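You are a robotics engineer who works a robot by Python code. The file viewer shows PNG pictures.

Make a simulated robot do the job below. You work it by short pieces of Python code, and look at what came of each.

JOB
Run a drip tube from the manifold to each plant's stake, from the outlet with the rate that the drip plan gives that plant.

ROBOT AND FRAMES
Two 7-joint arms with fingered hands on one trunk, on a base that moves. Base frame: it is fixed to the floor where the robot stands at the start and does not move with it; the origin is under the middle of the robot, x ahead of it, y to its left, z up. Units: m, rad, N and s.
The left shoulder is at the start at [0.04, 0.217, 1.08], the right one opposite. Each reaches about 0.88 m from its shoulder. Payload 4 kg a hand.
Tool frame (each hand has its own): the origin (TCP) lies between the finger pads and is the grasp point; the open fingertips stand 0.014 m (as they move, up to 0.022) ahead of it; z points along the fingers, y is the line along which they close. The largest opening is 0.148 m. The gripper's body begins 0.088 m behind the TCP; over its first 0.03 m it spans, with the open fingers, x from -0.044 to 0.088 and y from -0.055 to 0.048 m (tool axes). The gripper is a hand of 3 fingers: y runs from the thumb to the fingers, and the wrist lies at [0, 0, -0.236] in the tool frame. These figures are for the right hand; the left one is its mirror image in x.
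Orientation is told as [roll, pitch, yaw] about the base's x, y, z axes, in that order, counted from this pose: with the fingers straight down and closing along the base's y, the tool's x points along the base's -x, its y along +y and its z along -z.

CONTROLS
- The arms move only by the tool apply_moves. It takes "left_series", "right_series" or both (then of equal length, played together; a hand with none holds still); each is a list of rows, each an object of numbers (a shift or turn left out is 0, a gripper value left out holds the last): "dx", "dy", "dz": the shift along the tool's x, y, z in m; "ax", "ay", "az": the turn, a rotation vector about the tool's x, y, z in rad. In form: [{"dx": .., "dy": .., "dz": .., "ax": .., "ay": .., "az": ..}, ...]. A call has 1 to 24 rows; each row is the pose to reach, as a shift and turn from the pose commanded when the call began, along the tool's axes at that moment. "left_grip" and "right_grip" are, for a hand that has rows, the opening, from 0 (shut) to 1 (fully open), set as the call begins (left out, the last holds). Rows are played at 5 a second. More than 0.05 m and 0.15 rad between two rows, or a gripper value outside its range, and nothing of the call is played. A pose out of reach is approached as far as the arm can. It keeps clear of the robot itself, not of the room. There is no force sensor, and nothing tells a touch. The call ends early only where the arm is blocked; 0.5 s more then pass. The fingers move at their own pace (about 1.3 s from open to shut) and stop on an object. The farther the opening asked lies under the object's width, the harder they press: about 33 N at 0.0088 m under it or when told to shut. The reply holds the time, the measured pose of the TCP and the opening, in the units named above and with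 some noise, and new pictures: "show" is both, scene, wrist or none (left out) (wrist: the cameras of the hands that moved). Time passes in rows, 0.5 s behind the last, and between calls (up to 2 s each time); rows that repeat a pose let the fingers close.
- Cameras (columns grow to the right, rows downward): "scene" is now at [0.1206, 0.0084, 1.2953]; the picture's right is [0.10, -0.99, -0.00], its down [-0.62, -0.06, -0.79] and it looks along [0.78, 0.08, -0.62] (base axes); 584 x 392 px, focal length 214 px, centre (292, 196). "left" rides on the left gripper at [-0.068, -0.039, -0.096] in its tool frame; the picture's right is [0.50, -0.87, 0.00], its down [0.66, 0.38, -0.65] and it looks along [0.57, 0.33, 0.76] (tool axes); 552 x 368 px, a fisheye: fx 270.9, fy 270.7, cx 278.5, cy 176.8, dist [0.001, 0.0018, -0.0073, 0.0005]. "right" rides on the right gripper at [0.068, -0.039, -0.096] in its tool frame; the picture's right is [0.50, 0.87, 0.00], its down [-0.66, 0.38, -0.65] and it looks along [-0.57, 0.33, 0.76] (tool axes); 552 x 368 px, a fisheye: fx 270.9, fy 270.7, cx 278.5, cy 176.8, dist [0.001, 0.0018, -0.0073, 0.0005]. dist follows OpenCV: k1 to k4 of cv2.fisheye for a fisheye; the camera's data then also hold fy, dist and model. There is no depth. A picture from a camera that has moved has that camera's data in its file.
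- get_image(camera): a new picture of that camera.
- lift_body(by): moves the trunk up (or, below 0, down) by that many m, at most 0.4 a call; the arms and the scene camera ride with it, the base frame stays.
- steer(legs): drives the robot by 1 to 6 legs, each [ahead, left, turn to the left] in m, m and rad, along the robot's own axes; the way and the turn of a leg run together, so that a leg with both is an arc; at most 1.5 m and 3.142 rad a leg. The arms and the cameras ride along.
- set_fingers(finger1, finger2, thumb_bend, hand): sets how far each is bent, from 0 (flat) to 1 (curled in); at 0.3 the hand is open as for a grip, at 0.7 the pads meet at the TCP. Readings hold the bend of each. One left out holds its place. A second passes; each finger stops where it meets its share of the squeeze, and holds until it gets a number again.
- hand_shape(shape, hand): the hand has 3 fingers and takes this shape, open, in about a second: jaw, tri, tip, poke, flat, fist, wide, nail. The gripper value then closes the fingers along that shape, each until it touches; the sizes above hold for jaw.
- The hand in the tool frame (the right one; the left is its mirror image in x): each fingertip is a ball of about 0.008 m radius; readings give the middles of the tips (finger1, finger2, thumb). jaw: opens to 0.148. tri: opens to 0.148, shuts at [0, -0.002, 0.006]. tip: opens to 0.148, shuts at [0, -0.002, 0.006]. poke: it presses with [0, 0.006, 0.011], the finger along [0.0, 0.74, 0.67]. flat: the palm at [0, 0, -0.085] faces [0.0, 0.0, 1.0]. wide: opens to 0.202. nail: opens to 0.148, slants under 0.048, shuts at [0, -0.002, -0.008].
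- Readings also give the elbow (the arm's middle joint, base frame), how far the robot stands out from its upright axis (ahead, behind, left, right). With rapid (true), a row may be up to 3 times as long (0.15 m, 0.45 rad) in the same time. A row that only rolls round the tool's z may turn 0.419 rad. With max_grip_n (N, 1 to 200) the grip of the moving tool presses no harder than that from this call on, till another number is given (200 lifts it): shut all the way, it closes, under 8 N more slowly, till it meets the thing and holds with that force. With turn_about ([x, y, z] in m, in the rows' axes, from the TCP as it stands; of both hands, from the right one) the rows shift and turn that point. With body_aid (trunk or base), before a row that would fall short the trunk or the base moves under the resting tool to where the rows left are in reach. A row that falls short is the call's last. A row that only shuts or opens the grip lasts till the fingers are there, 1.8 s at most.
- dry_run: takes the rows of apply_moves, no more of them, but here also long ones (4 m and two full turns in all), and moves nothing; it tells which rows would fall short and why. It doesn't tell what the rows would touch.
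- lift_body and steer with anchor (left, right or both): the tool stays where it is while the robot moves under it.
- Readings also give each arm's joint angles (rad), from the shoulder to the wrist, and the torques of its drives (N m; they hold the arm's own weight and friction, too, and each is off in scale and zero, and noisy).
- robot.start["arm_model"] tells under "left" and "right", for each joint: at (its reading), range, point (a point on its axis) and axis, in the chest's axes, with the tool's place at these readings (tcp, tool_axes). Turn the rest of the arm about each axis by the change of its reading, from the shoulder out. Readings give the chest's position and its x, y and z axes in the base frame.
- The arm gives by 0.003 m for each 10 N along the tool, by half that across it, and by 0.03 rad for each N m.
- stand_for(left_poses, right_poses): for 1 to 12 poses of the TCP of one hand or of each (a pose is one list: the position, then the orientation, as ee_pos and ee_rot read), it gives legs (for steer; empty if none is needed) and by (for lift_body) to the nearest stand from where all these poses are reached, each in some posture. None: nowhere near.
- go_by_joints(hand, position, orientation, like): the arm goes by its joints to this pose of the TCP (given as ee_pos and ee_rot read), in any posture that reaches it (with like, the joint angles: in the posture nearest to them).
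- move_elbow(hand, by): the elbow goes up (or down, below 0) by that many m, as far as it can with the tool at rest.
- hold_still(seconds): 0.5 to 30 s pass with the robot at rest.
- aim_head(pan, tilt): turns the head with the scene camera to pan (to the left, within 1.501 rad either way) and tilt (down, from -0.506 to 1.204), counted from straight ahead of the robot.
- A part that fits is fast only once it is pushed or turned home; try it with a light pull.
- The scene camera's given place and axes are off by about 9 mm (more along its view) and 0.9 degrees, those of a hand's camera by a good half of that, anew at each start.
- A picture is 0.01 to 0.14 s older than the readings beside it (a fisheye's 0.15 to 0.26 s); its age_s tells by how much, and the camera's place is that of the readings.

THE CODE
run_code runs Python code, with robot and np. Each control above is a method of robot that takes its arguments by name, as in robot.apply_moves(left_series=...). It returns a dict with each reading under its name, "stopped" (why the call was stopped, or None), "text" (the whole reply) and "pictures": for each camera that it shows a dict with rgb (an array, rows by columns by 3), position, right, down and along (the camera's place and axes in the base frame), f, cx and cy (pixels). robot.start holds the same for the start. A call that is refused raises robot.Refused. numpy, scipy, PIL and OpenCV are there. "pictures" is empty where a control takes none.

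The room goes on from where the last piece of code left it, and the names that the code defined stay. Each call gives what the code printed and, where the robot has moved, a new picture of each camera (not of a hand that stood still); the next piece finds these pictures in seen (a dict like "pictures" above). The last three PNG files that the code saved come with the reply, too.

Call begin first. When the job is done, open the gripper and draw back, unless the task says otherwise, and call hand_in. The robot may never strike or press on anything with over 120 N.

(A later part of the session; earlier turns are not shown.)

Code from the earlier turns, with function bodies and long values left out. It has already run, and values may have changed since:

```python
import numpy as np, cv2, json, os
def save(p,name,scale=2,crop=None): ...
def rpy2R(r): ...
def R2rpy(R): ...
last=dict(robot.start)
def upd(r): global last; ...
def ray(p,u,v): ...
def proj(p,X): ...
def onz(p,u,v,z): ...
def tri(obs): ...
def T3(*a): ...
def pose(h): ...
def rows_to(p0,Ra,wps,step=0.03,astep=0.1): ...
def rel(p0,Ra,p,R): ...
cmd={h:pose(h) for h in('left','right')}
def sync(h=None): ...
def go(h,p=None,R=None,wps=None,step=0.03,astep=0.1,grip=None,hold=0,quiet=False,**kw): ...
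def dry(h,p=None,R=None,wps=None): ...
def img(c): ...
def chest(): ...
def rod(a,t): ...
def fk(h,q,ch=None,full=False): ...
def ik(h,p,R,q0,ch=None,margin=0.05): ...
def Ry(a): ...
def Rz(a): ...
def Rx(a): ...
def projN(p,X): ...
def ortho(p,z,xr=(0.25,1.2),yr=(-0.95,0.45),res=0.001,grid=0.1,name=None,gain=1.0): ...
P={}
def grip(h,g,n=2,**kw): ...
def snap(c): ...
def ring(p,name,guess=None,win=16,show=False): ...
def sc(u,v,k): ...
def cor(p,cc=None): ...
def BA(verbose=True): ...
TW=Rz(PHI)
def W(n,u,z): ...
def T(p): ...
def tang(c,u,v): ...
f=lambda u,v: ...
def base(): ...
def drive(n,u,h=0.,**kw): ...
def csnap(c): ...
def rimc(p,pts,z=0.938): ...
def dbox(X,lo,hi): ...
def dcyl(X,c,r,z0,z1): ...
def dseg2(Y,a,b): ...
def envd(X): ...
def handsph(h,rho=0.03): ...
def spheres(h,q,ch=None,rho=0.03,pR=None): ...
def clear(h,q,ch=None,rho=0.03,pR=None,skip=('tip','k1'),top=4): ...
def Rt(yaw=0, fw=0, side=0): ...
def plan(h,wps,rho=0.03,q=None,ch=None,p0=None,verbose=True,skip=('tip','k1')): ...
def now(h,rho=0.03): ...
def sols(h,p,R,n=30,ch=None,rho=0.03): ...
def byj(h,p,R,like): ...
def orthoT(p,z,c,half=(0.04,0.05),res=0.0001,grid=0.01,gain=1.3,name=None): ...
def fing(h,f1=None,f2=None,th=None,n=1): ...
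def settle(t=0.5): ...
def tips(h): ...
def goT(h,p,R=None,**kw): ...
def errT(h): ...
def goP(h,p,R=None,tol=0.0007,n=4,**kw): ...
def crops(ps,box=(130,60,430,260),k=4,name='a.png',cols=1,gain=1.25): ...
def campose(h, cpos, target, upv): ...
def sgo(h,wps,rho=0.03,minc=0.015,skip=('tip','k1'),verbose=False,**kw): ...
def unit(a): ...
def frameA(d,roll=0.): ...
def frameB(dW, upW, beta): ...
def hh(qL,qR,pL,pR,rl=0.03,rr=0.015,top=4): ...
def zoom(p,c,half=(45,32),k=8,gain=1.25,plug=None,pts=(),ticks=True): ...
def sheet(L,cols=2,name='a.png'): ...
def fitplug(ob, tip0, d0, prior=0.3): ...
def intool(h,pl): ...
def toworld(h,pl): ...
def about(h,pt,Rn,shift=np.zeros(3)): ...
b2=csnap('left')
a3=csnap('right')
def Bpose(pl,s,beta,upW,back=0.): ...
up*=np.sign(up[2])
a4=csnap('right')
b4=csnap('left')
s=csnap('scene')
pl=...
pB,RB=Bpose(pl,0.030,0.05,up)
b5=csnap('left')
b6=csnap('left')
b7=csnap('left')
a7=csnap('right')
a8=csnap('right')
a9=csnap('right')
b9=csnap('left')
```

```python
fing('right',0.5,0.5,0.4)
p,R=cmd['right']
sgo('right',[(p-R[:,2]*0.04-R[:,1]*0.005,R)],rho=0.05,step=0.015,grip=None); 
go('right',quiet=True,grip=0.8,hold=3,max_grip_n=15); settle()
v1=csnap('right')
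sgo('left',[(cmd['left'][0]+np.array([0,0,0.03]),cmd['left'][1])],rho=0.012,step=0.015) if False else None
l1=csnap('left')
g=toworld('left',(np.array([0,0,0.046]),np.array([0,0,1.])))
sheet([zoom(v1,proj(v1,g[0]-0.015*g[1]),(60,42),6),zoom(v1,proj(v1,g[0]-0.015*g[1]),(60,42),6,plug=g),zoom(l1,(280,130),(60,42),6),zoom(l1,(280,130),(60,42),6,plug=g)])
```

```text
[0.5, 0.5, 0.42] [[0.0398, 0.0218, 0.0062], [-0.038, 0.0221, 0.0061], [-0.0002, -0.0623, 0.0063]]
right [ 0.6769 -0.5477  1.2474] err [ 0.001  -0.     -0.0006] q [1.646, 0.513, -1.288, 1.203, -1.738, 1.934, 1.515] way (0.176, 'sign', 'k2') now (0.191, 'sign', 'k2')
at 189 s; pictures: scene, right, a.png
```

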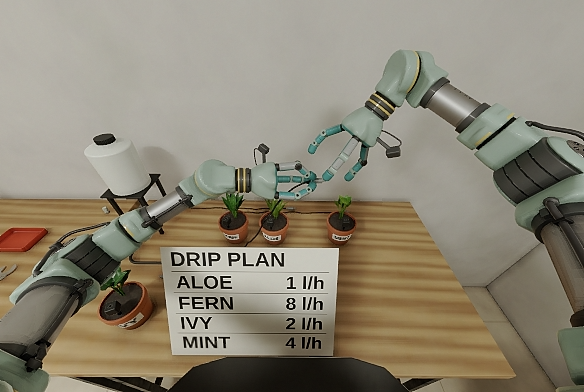

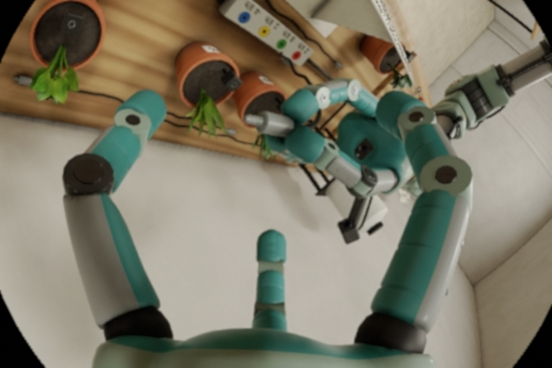

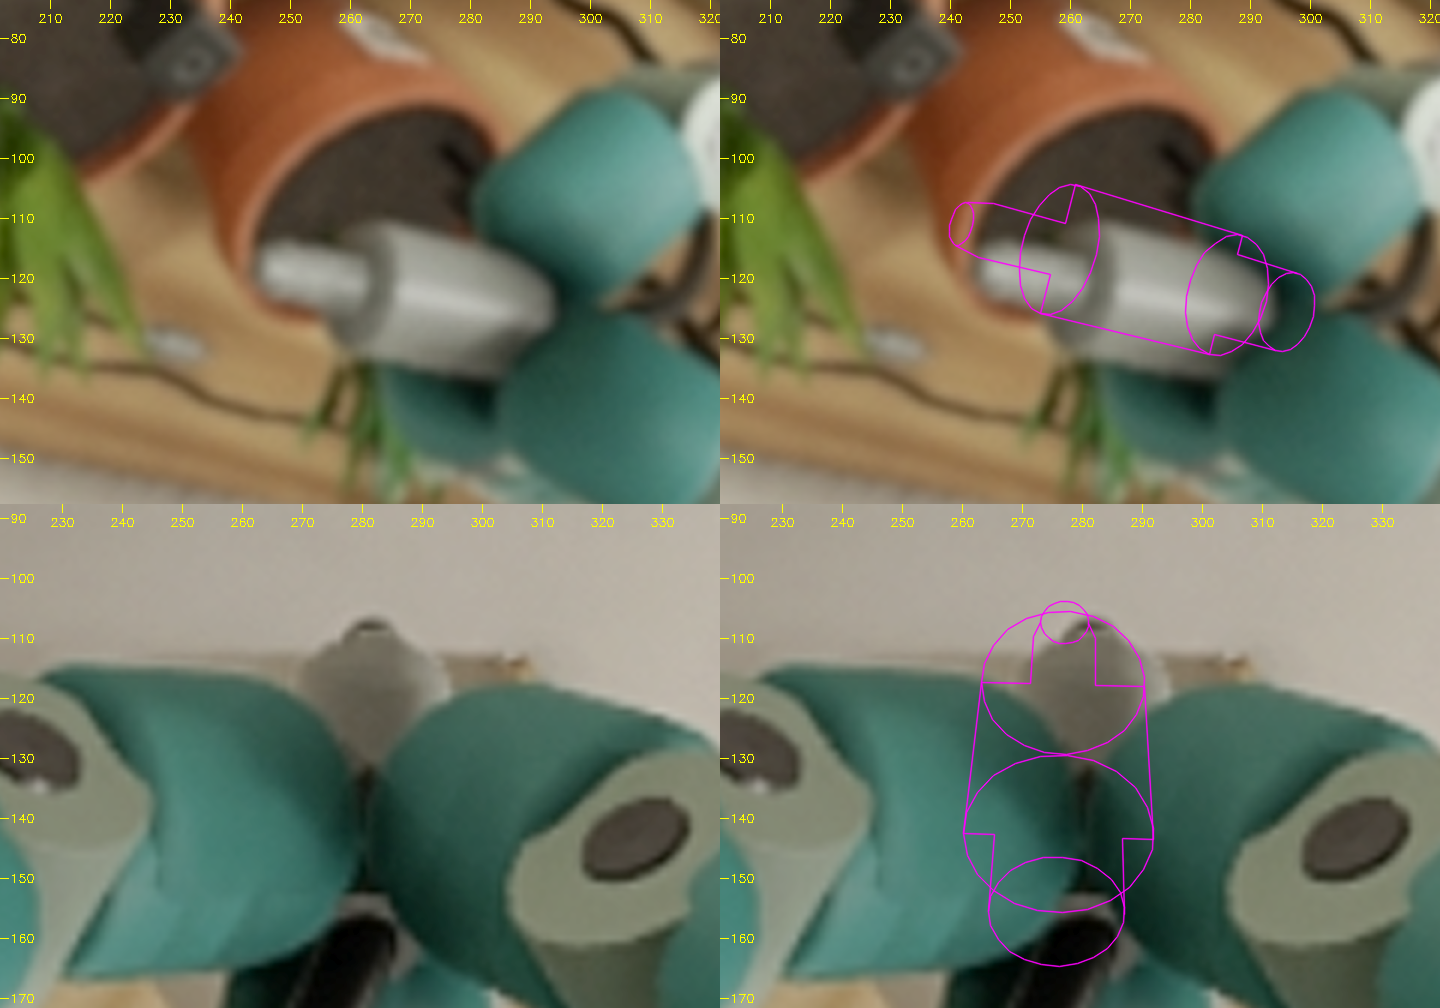

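```python
print(last['left_fingertips'],last['left_gripper_width'])
L=[b9,l1]
for i in range(2):
    settle(2); print(last['left_fingertips'],last['left_gripper_width']); L.append(csnap('left'))
sheet([zoom(p,(280,135),(60,42),6) for p in L])
```

```text
[[-0.0085, 0.0039, 0.0055], [0.0086, 0.0054, 0.0057], [0.0005, -0.0104, 0.0037]] 0.0083
[[-0.0078, 0.0041, 0.0032], [0.0086, 0.0054, 0.0057], [-0.0002, -0.0097, 0.0038]] 0.0083
[[-0.0078, 0.0041, 0.0032], [0.0086, 0.0054, 0.0057], [-0.0002, -0.0097, 0.0038]] 0.0083
at 193 s; pictures: scene, a.png
```

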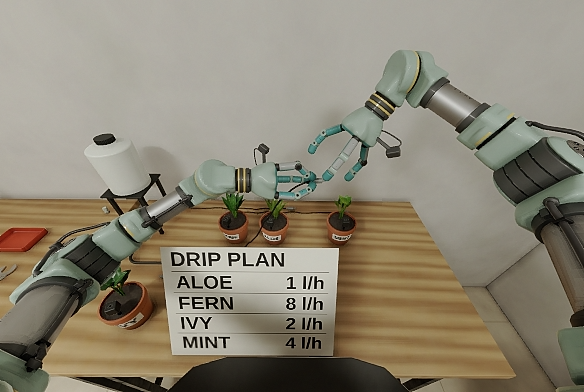

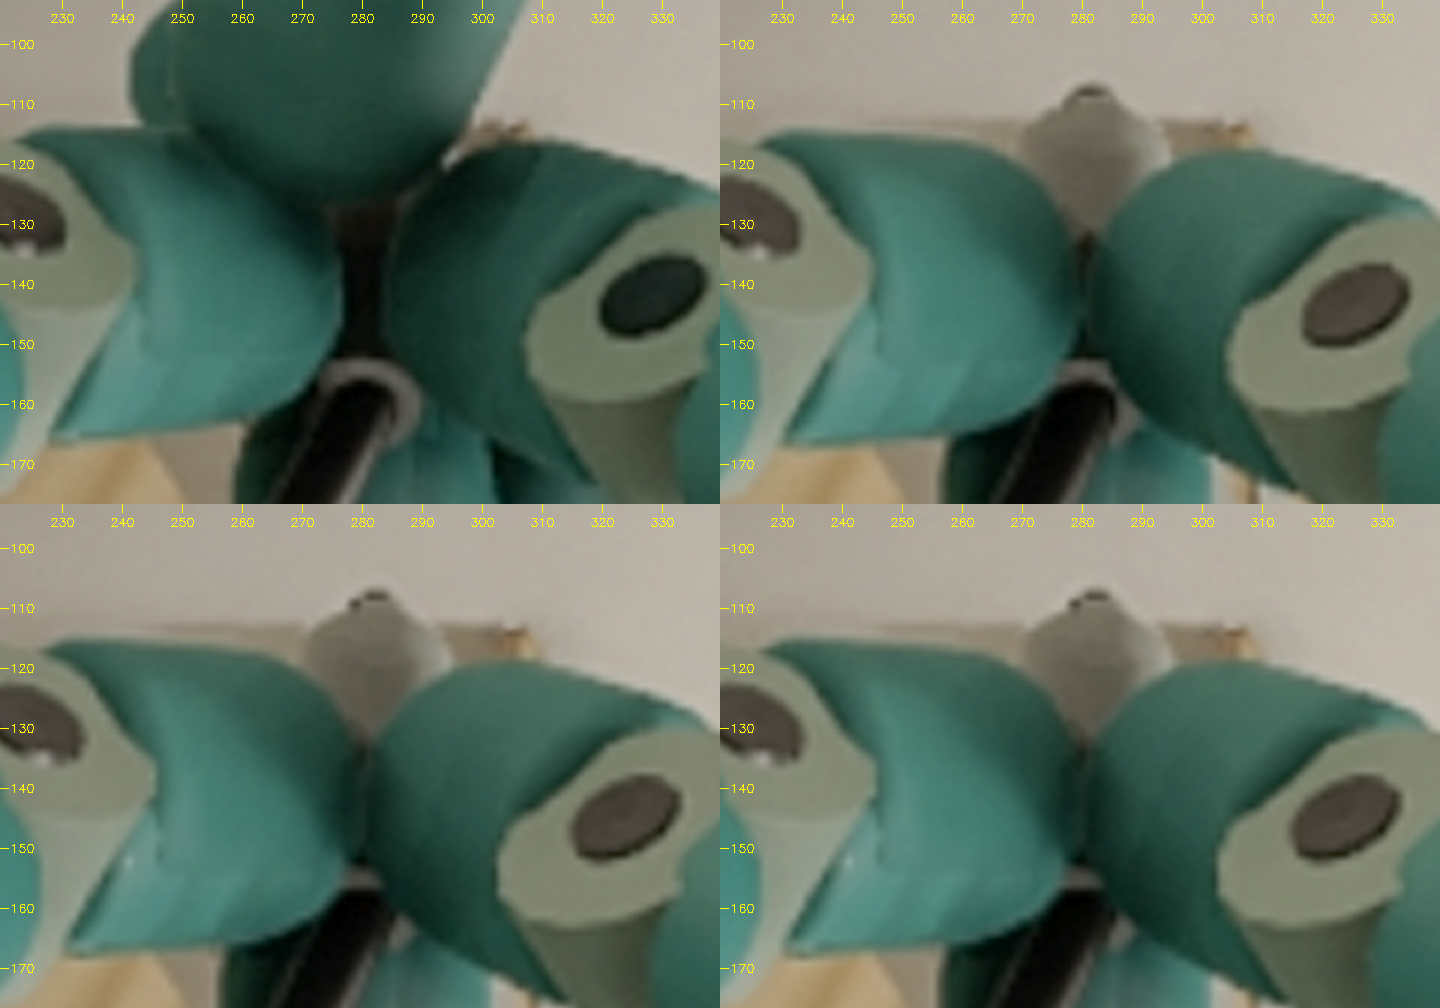

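```python
sgo('right',[(W(0.62,-0.72,1.25),Rt(0.4,0.1,0.3))],rho=0.07)
p,R=cmd['left']
sgo('left',[(p+np.array([0,0,0.04]),frameB(TW@unit([0.2,-0.9,-0.5]),np.array([0,0,1.]),0)),(W(0.66,-0.46,1.25),Rt(0.0,0.1,-0.25))],rho=0.012,step=0.02,astep=0.08); settle()
s=csnap('scene'); l2=csnap('left'); save(s,'b.png',5,(180,60,420,280)); sheet([zoom(p,(280,135),(60,42),6) for p in (L[-1],l2)]); print(last['left_gripper_width'])
```

```text
right [ 0.6186 -0.7208  1.25  ] err [-0.0014 -0.0008  0.    ] q [1.784, 0.941, -1.401, 1.646, -1.915, 1.976, 1.307] way (0.18, 'sign', 'k2') now (0.215, 'sign', 'k2')
left [ 0.6613 -0.4605  1.2488] err [ 0.0013 -0.0005 -0.0012] q [1.95, 0.267, -1.703, 1.382, -1.662, 1.6, -0.937] way (0.062, 'sign', 'fore2') now (0.171, 'sign', 'k2')
0.0082
at 200 s; pictures: scene, right, left, b.png, a.png
```

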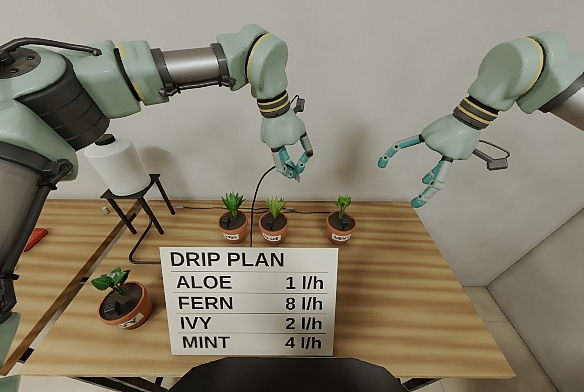

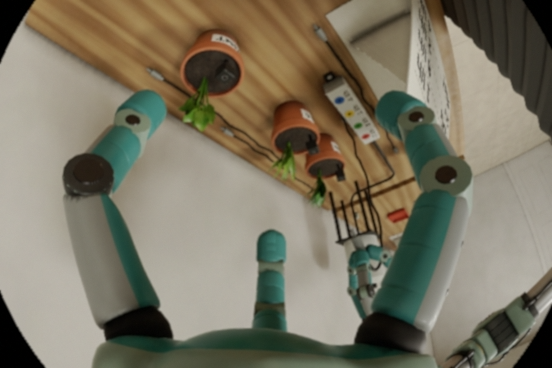

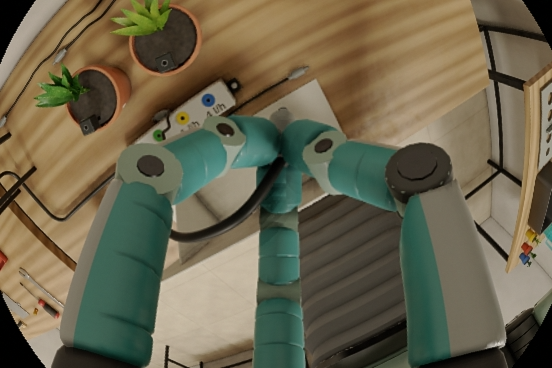

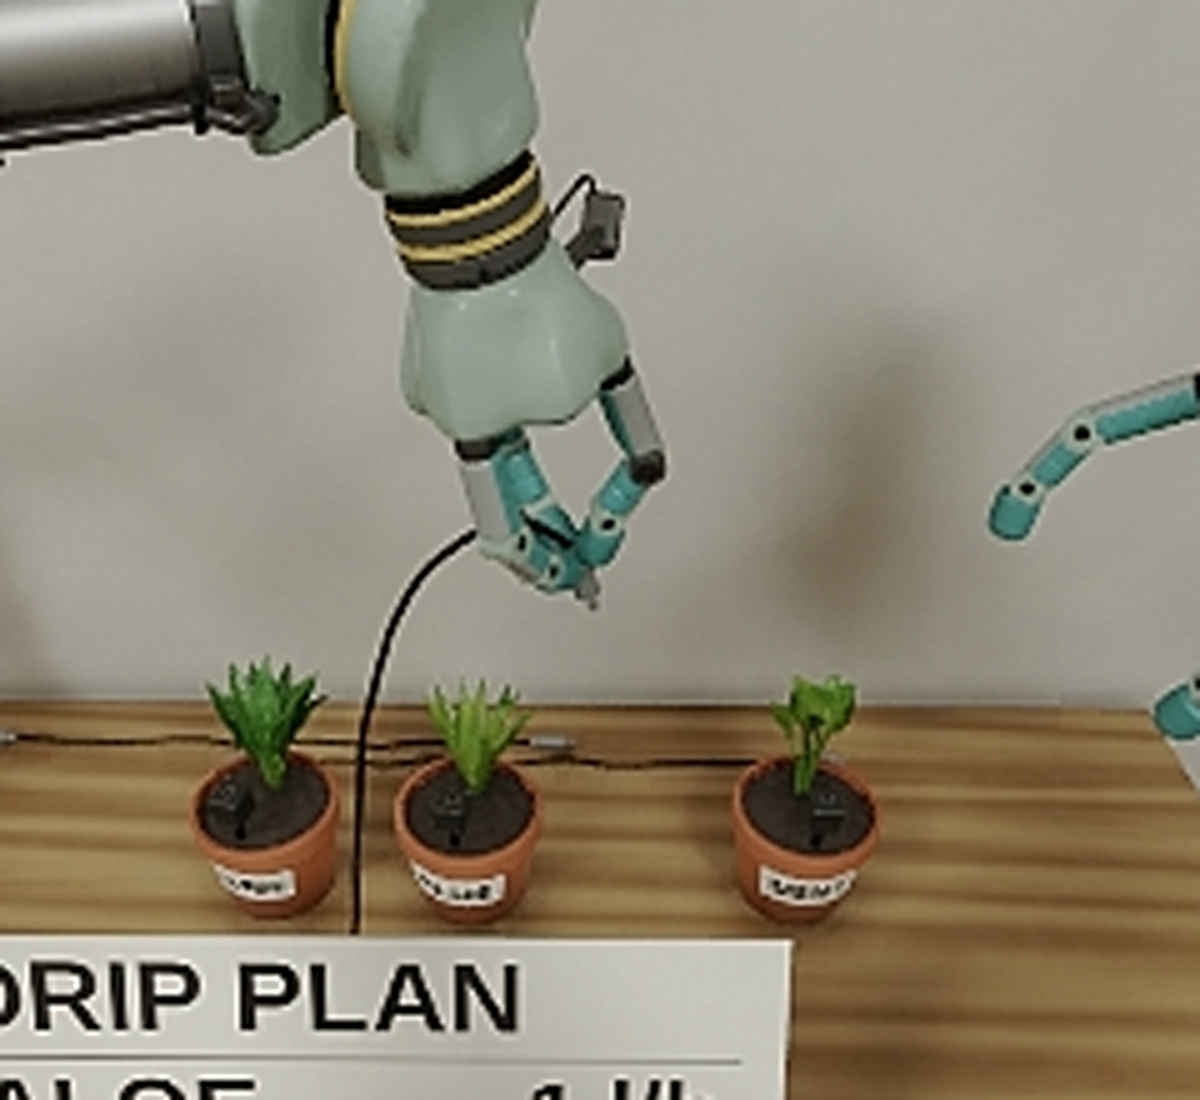

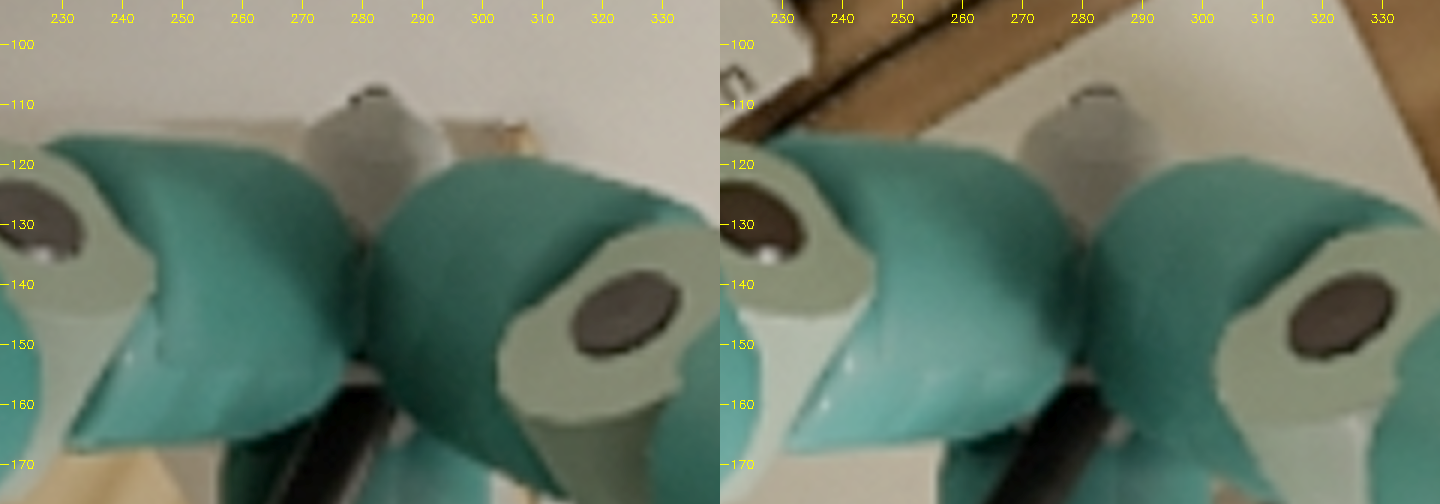

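```python
sgo('left',[(W(0.66,-0.45,1.28),Rt(0.0,0.15,-0.2))],rho=0.012,step=0.02)
sgo('right',[(W(0.55,-0.82,1.25),Rt(0.6,0.1,0.3))],rho=0.07)
drive(0.10,-0.62,0)
sgo('left',[(W(0.665,-0.63,1.28),Rt(1.4,0.15,-0.2)),(W(0.655,-0.63,1.28),Rt(2.85,0.15,-0.2))],rho=0.012,step=0.02,astep=0.1); settle(1.5)
s=csnap('scene'); save(s,'b.png',4,(170,60,470,330)); print(last['left_gripper_width'])
```

```text
left [ 0.6596 -0.4494  1.2799] err [-0.0004  0.0006 -0.0001] q [2.026, 0.262, -1.724, 1.379, -1.676, 1.655, -0.953] way (0.184, 'sign', 'k2') now (0.197, 'sign', 'k2')
right [ 0.5472 -0.8228  1.2514] err [-0.0028 -0.0028  0.0014] q [1.857, 1.23, -1.445, 1.758, -1.906, 2.086, 0.894] way (0.229, 'sign', 'k2') now (0.275, 'sign', 'k2')
base [ 0.1056 -0.6195 -0.0021] [0.633, 0.276, 0.35, 0.622]
left [ 0.6537 -0.6302  1.2799] err [-0.0013 -0.0002 -0.0001] q [1.969, 0.248, -1.616, 1.386, -1.792, 1.738, 1.915] way (0.197, 'sign', 'k2') now (0.209, 'sign', 'k2')
0.0082
at 215 s; pictures: scene, right, left, b.png
```

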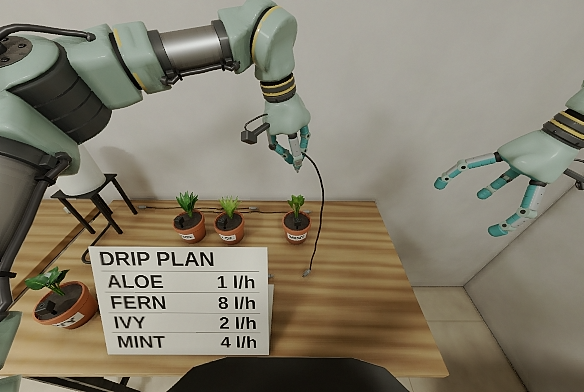

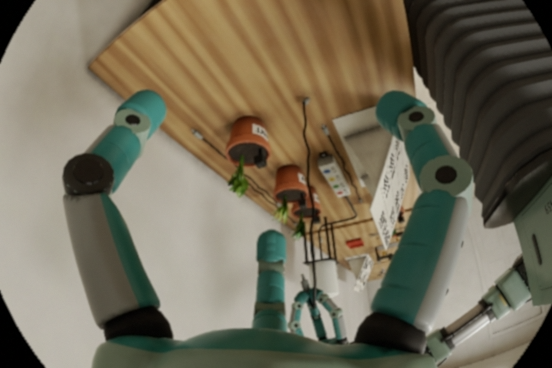

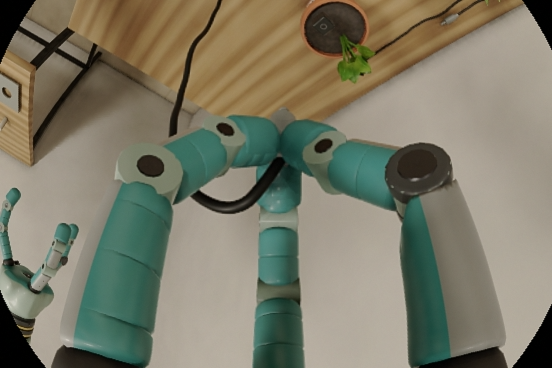

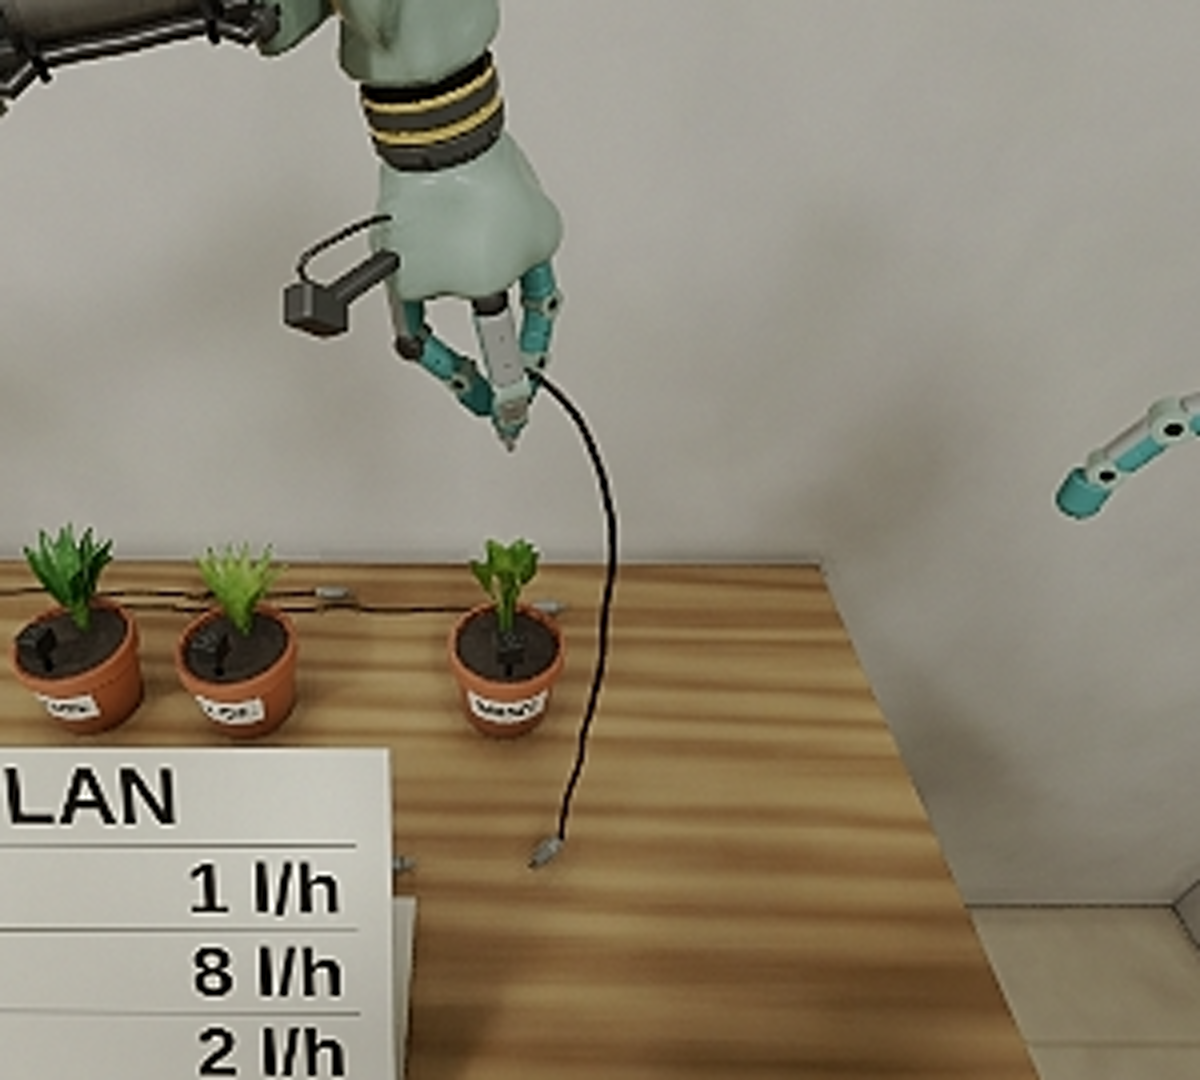

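```python
sgo('left',[(W(0.655,-0.55,1.29),Rt(2.85,0.1,-0.1)),(W(0.66,-0.47,1.2),Rt(2.85,0.05,0)),(W(0.66,-0.42,1.08),Rt(2.85,0,0))],rho=0.012,step=0.02); settle()
s=csnap('scene'); save(s,'b.png',4,(170,60,470,330))
plan('left',[(W(0.649,-0.381,0.975),Rt(2.85)),(W(0.649,-0.381,0.917),Rt(2.85))],rho=0.012)
for cp,upv in [([0.62,-0.60,0.99],[0,0,1]),([0.62,-0.60,0.99],[0,0,-1]),([0.62,-0.60,0.99],[1,0,0]),([0.62,-0.60,0.99],[-1,0,0])]:
    p,R=campose('right',np.array(cp),[0.649,-0.381,0.90],upv); print(T(p),T(R[:,2]))
```

```text
left [ 0.6619 -0.4177  1.0811] err [0.0019 0.0023 0.0011] q [1.73, 0.585, -1.864, 1.508, -1.922, 1.642, 1.677] way (0.074, 'sign', 'k2') now (0.076, 'sign', 'k2')
[ 0.649 -0.381  0.975] ik 0.000 q [ 1.53  0.64 -1.89  1.48 -1.99  1.45  1.71] elb [ 0.45 -0.2   1.31] 
   way [(0.039, 'sign', 'cam'), (0.07, 'aloe_stake', 'k2'), (0.08, 'aloe_plant', 'k2')] end [(0.041, 'sign', 'cam'), (0.045, 'aloe_stake', 'k2')]
[ 0.649 -0.381  0.917] ik 0.000 q [ 1.41  0.61 -1.89  1.39 -2.02  1.35  1.72] elb [ 0.46 -0.22  1.27] 
   way [(0.033, 'aloe', 'k2'), (0.034, 'aloe_stake', 'palm'), (0.042, 'sign', 'wrist2')] end [(0.033, 'aloe', 'k2'), (0.034, 'aloe_stake', 'palm')]
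[ 0.635  -0.4849  0.9465] [0.1242 0.9391 0.3204]
[ 0.6351 -0.4876  0.94  ] [ 0.0597  0.4498 -0.8911]
[ 0.6385 -0.4866  0.9436] [ 0.7412  0.6209 -0.2551]
[ 0.6316 -0.486   0.9429] [-0.5573  0.768  -0.3157]
at 220 s; pictures: scene, left, b.png
```

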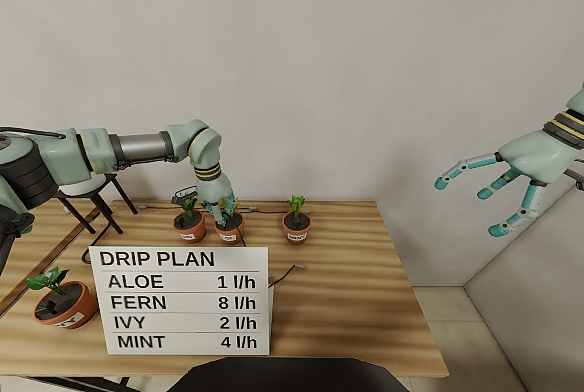

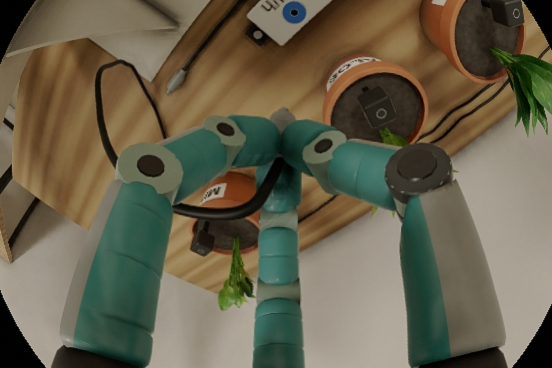

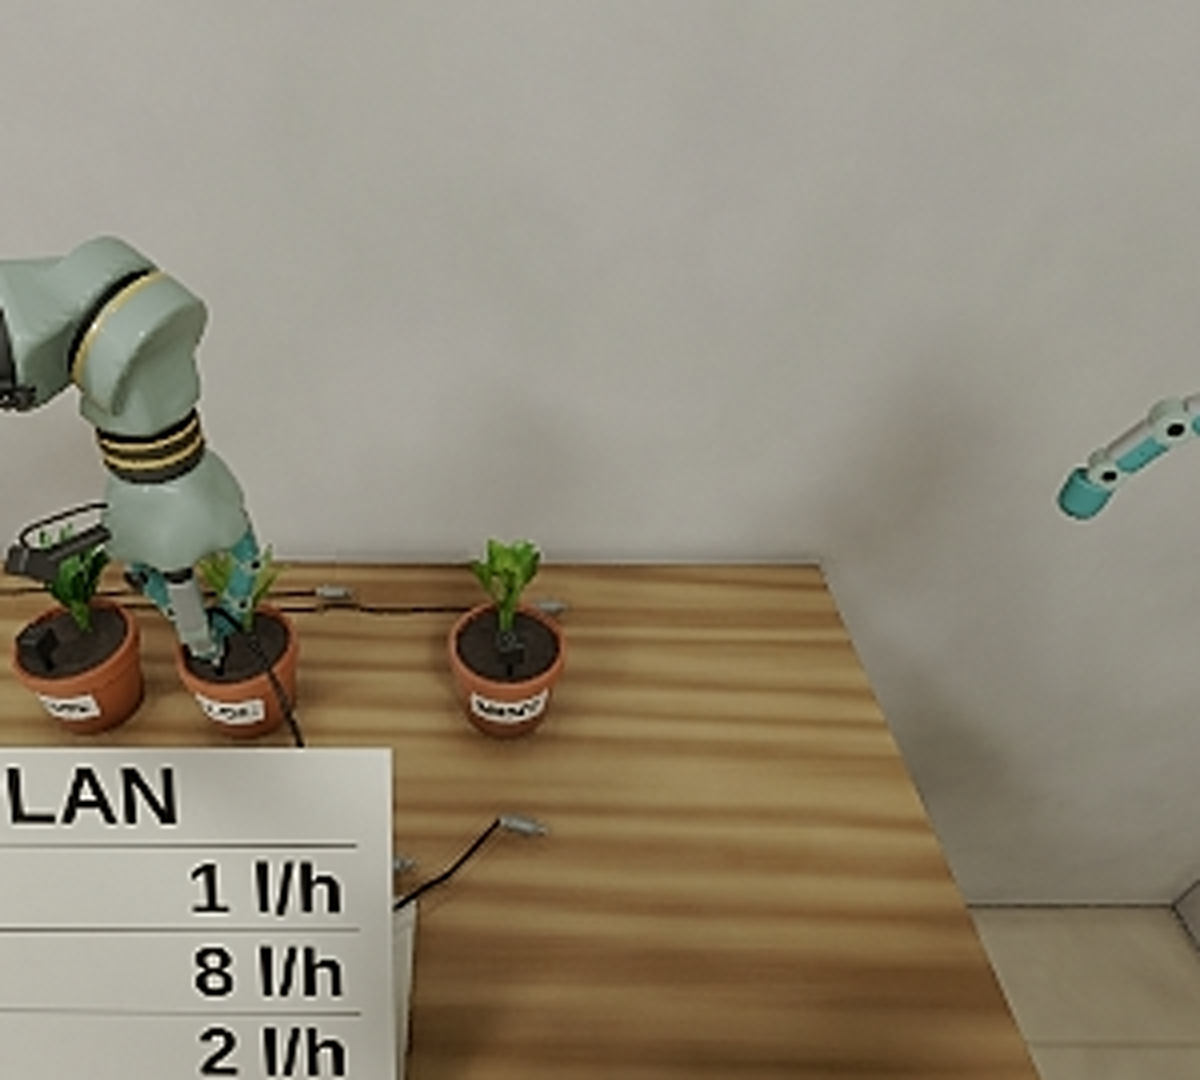

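```python
sgo('left',[(W(0.655,-0.385,1.0),Rt(2.85)),(W(0.649,-0.381,0.952),Rt(2.85))],rho=0.012,step=0.015); 
p,R=campose('right',np.array([0.64,-0.69,1.01]),[0.649,-0.381,0.88],[0,0,-1]); print(T(p),T(R[:,2]))
plan('right',[(W(0.60,-0.75,1.12),R),(p,R)],rho=0.045,skip=())
settle(); l3=csnap('left'); sheet([zoom(l3,(280,95),(60,42),8,pts=[P['blue']])],1)
```

```text
left [ 0.6484 -0.3813  0.9524] err [-0.0006 -0.0003  0.0004] q [1.482, 0.641, -1.88, 1.475, -2.023, 1.421, 1.73] way (0.039, 'aloe_stake', 'k2') now (0.04, 'aloe_stake', 'k2')
[ 0.6435 -0.5772  0.9588] [ 0.013   0.4435 -0.8962]
[ 0.6  -0.75  1.12] ik 0.000 q [ 1.45  0.78 -1.39  1.79 -1.84  1.54  1.08] elb [ 0.42 -1.07  1.3 ] 
   way [(0.15, 'sign', 'tip'), (0.18, 'mint_plant', 'tip'), (0.181, 'mint_stake', 'tip')] end [(0.15, 'sign', 'tip'), (0.18, 'mint_plant', 'tip')]
[ 0.6435 -0.5772  0.9588] ik 0.000 q [ 1.21  0.29 -1.47  1.35 -2.03  1.28  1.18] elb [ 0.48 -0.91  1.2 ] 
   way [(0.026, 'mint_stake', 'k2'), (0.033, 'mint', 'k1'), (0.069, 'mint_plant', 'k2')] end [(0.026, 'mint_stake', 'k2'), (0.033, 'mint', 'k1')]
at 227 s; pictures: scene, left, a.png
```

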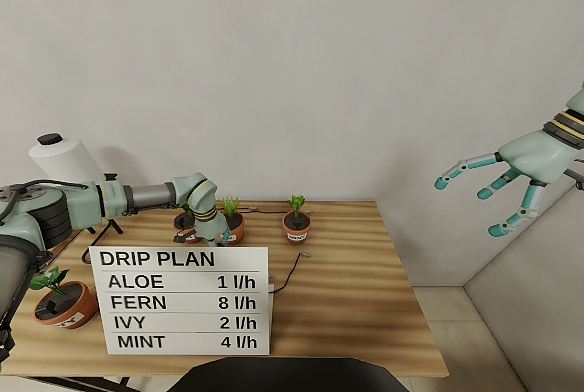

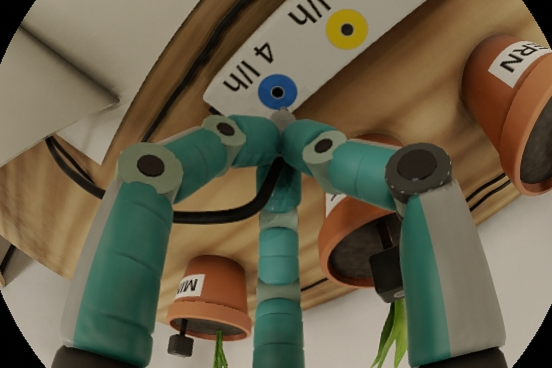

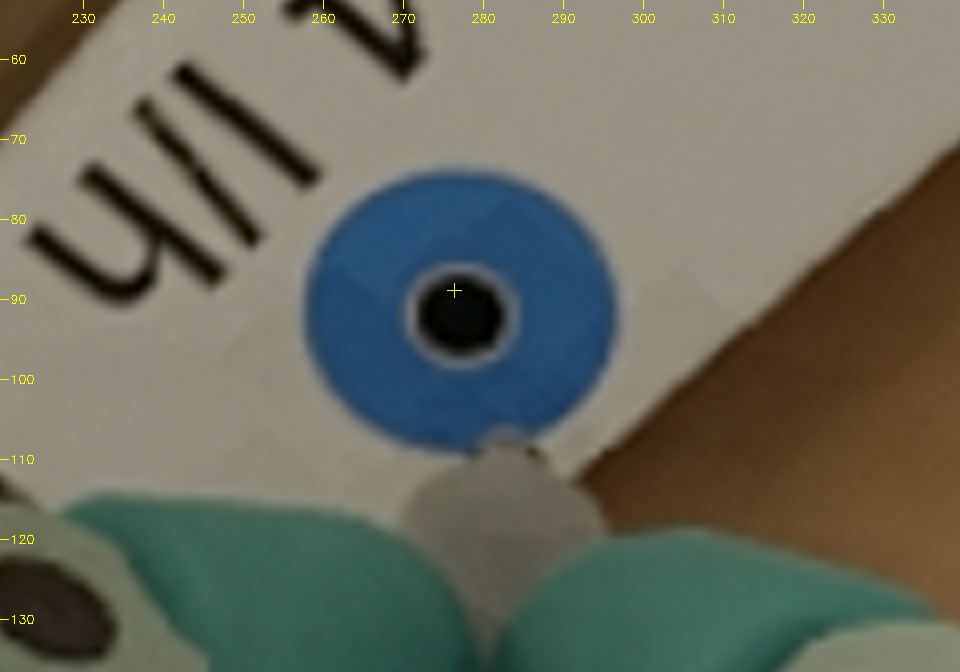

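```python
p,R=campose('right',np.array([0.63,-0.69,1.015]),[0.649,-0.381,0.89],[0,0,-1])
sgo('right',[(W(0.60,-0.75,1.12),R),(p,R)],rho=0.045,skip=(),grip=0.5); settle()
r3=csnap('right'); save(r3,'b.png',3)
g=toworld('left',(np.array([0,0,0.046]),np.array([0,0,1.])))
sheet([zoom(r3,proj(r3,g[0]),(45,42),8),zoom(r3,proj(r3,g[0]),(45,42),8,plug=g,pts=[P['blue']])])
```

```text
right [ 0.6353 -0.5734  0.9612] err [-0.0019  0.0032 -0.0042] q [1.215, 0.311, -1.482, 1.435, -2.054, 1.26, 1.295] way (0.033, 'mint_stake', 'k2') now (0.036, 'mint_stake', 'k2')
at 231 s; pictures: scene, right, b.png, a.png
```

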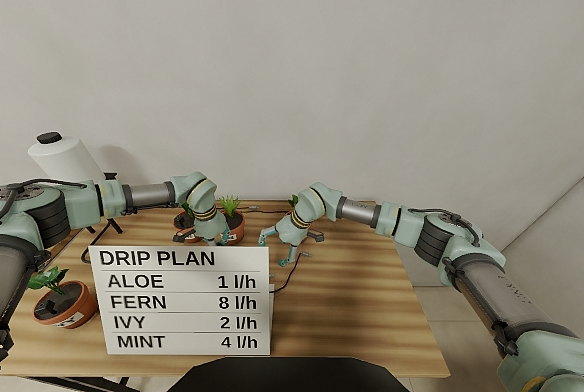

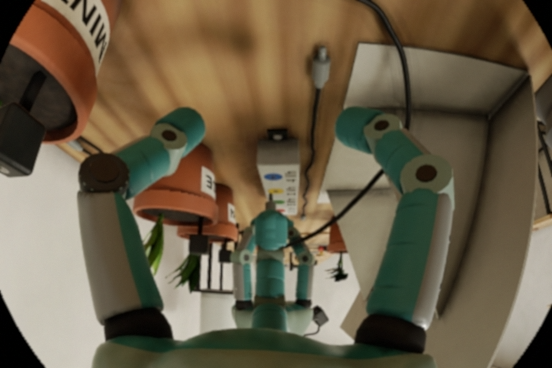

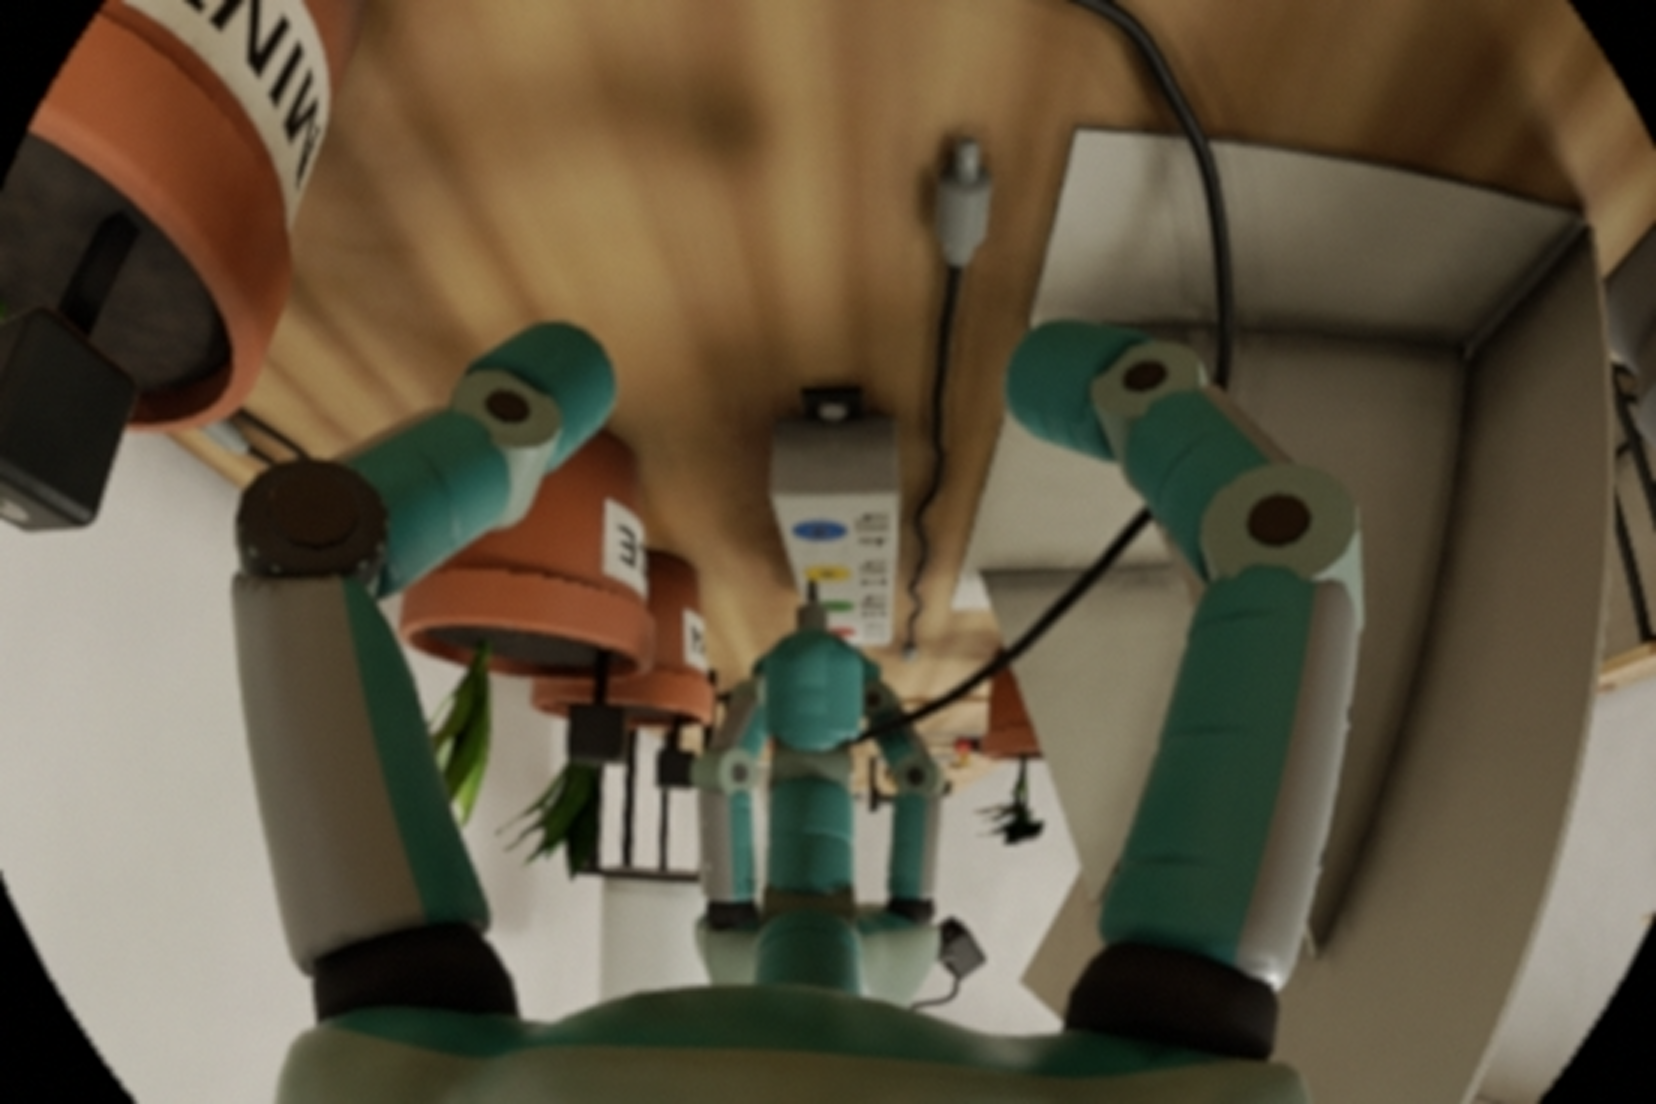

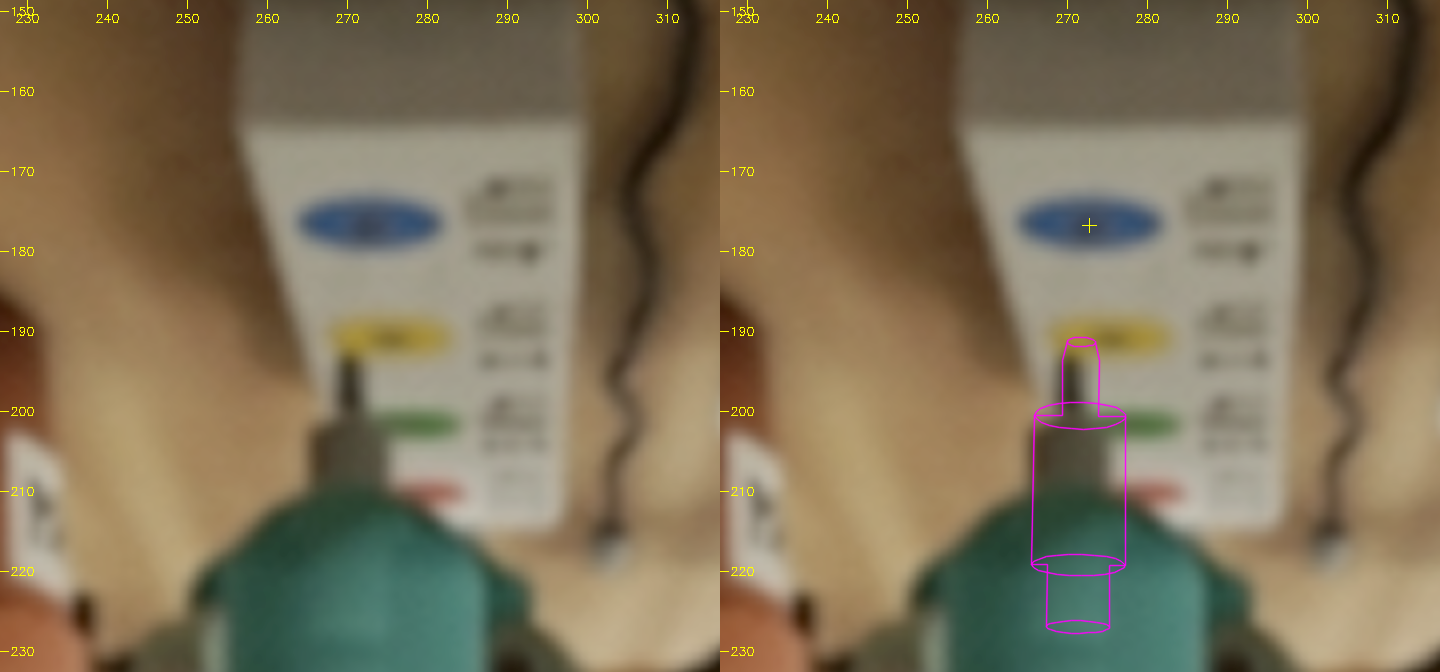

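```python
hole,e=tri([(l3,277.2,91.8),(r3,272.8,176.5)]); print(T(hole),e,T(P['blue']))
pl=fitplug([(l3,0,282.6,110.3),(r3,0,270.2,192.3),(r3,0.012,270.1,201.8),(l3,0.012,282.7,121),(l3,0.045,279.8,161)],*g)
print(intool('left',pl),T(pl[0]),T(pl[1]))
dlt=T(hole-pl[0])+[0,0,0.005]; print(dlt)
print(goP('left',T(pose('left')[0])+dlt,step=0.005,tol=0.0005))
l4=csnap('left'); r4=csnap('right')
sheet([zoom(l4,(280,110),(36,28),10),zoom(r4,(272,185),(36,28),10)])
```

```text
[ 0.6492 -0.3807  0.8865] [array([-1.1, -1.1]), array([-0.7,  0.2])] [ 0.6485 -0.3797  0.8862]
res [-0.3 -0.7 -1.7  0.8 -1.8  0.5 -0.9 -0.4  0.1 -0. ]
(array([ 0.0037, -0.0015,  0.0437]), array([-0.0095, -0.0354,  0.9993])) [ 0.6534 -0.3798  0.9081] [ 0.004   0.0358 -0.9994]
[-0.0042 -0.0009 -0.0166]
[0.0003 0.0004 0.0005]
at 236 s; pictures: scene, left, a.png
```

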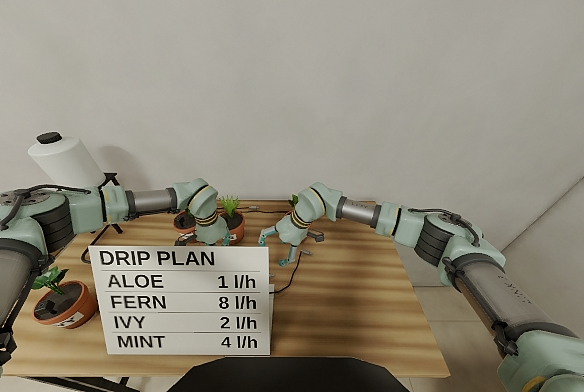

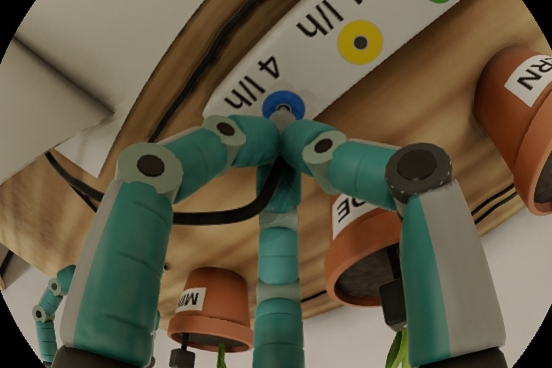

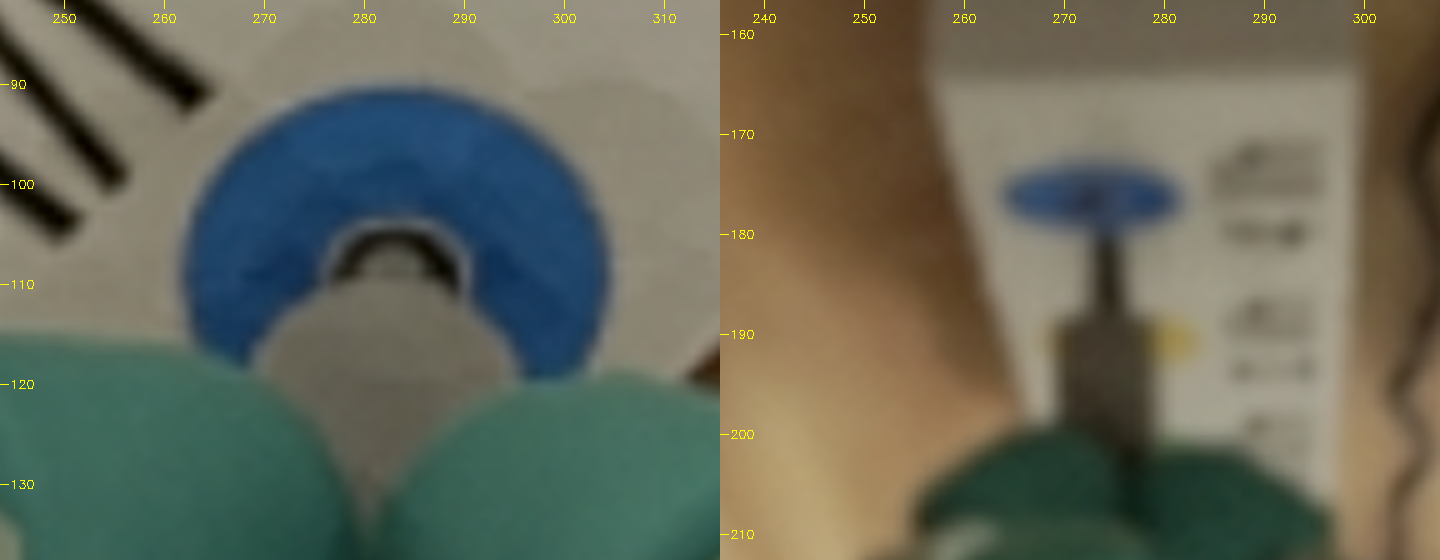

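```python
def rel2(A,B,hA,tA,hB,tB):
    h,e1=tri([(A,*hA),(B,*hB)]); t,e2=tri([(A,*tA),(B,*tB)]); print('hole',T(h),'tip-hole mm',T(t-h)*1000,e1,e2); return T(t-h)
dd=rel2(l4,r4,(283.1,109.7),(282.8,110.3),(272.7,176.5),(274.1,179.5))
def Fz(h,tq0):
    q=last[h+'_joint angles']; p,R,pts,axs=fk(h,q,None,True)
    J=np.array([np.cross(axs[i],p-pts[i]) for i in range(7)])
    return T(np.linalg.lstsq(J,-(np.array(last[h+'_joint torques'])-tq0),rcond=None)[0])
tgt=T(pose('left')[0])-[dd[0],dd[1],0]
print(goP('left',tgt,step=0.005,tol=0.0005))
tq0=np.array(last['left_joint torques']); ims=[]
for i in range(4):
    go('left',cmd['left'][0]-[0,0,0.0025],quiet=True,hold=1); 
    print(T(pose('left')[0])-tgt,errT('left'),Fz('left',tq0).round(1),last['left_gripper_width'])
    if i%2: ims+=[zoom(csnap('left'),(280,110),(36,28),10),zoom(csnap('right'),(272,185),(36,28),10)]
sheet(ims)
```

```text
hole [ 0.6503 -0.3799  0.8866] tip-hole mm [-1.503   0.9988  3.8158] [array([-2.5, -2.4]), array([-1.4,  0.5])] [array([-2.9, -2.8]), array([-1.7,  0.5])]
[ 0.0001 -0.0002  0.0004]
[-0.0014  0.001  -0.0012] [-0.0003  0.0009  0.0009] [-0.7  0.7  2.1] 0.0082
[-0.0019  0.0007 -0.0055] [-0.0008  0.0006 -0.0009] [-2.2  1.2  3.2] 0.0082
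[-0.0007  0.001  -0.0064] [0.0004 0.0009 0.0007] [-2.   1.2  3.2] 0.0082
[-0.0002  0.001  -0.0075] [0.001  0.0009 0.0021] [-1.7 -0.9  3.4] 0.0082
at 241 s; pictures: scene, left, a.png
```

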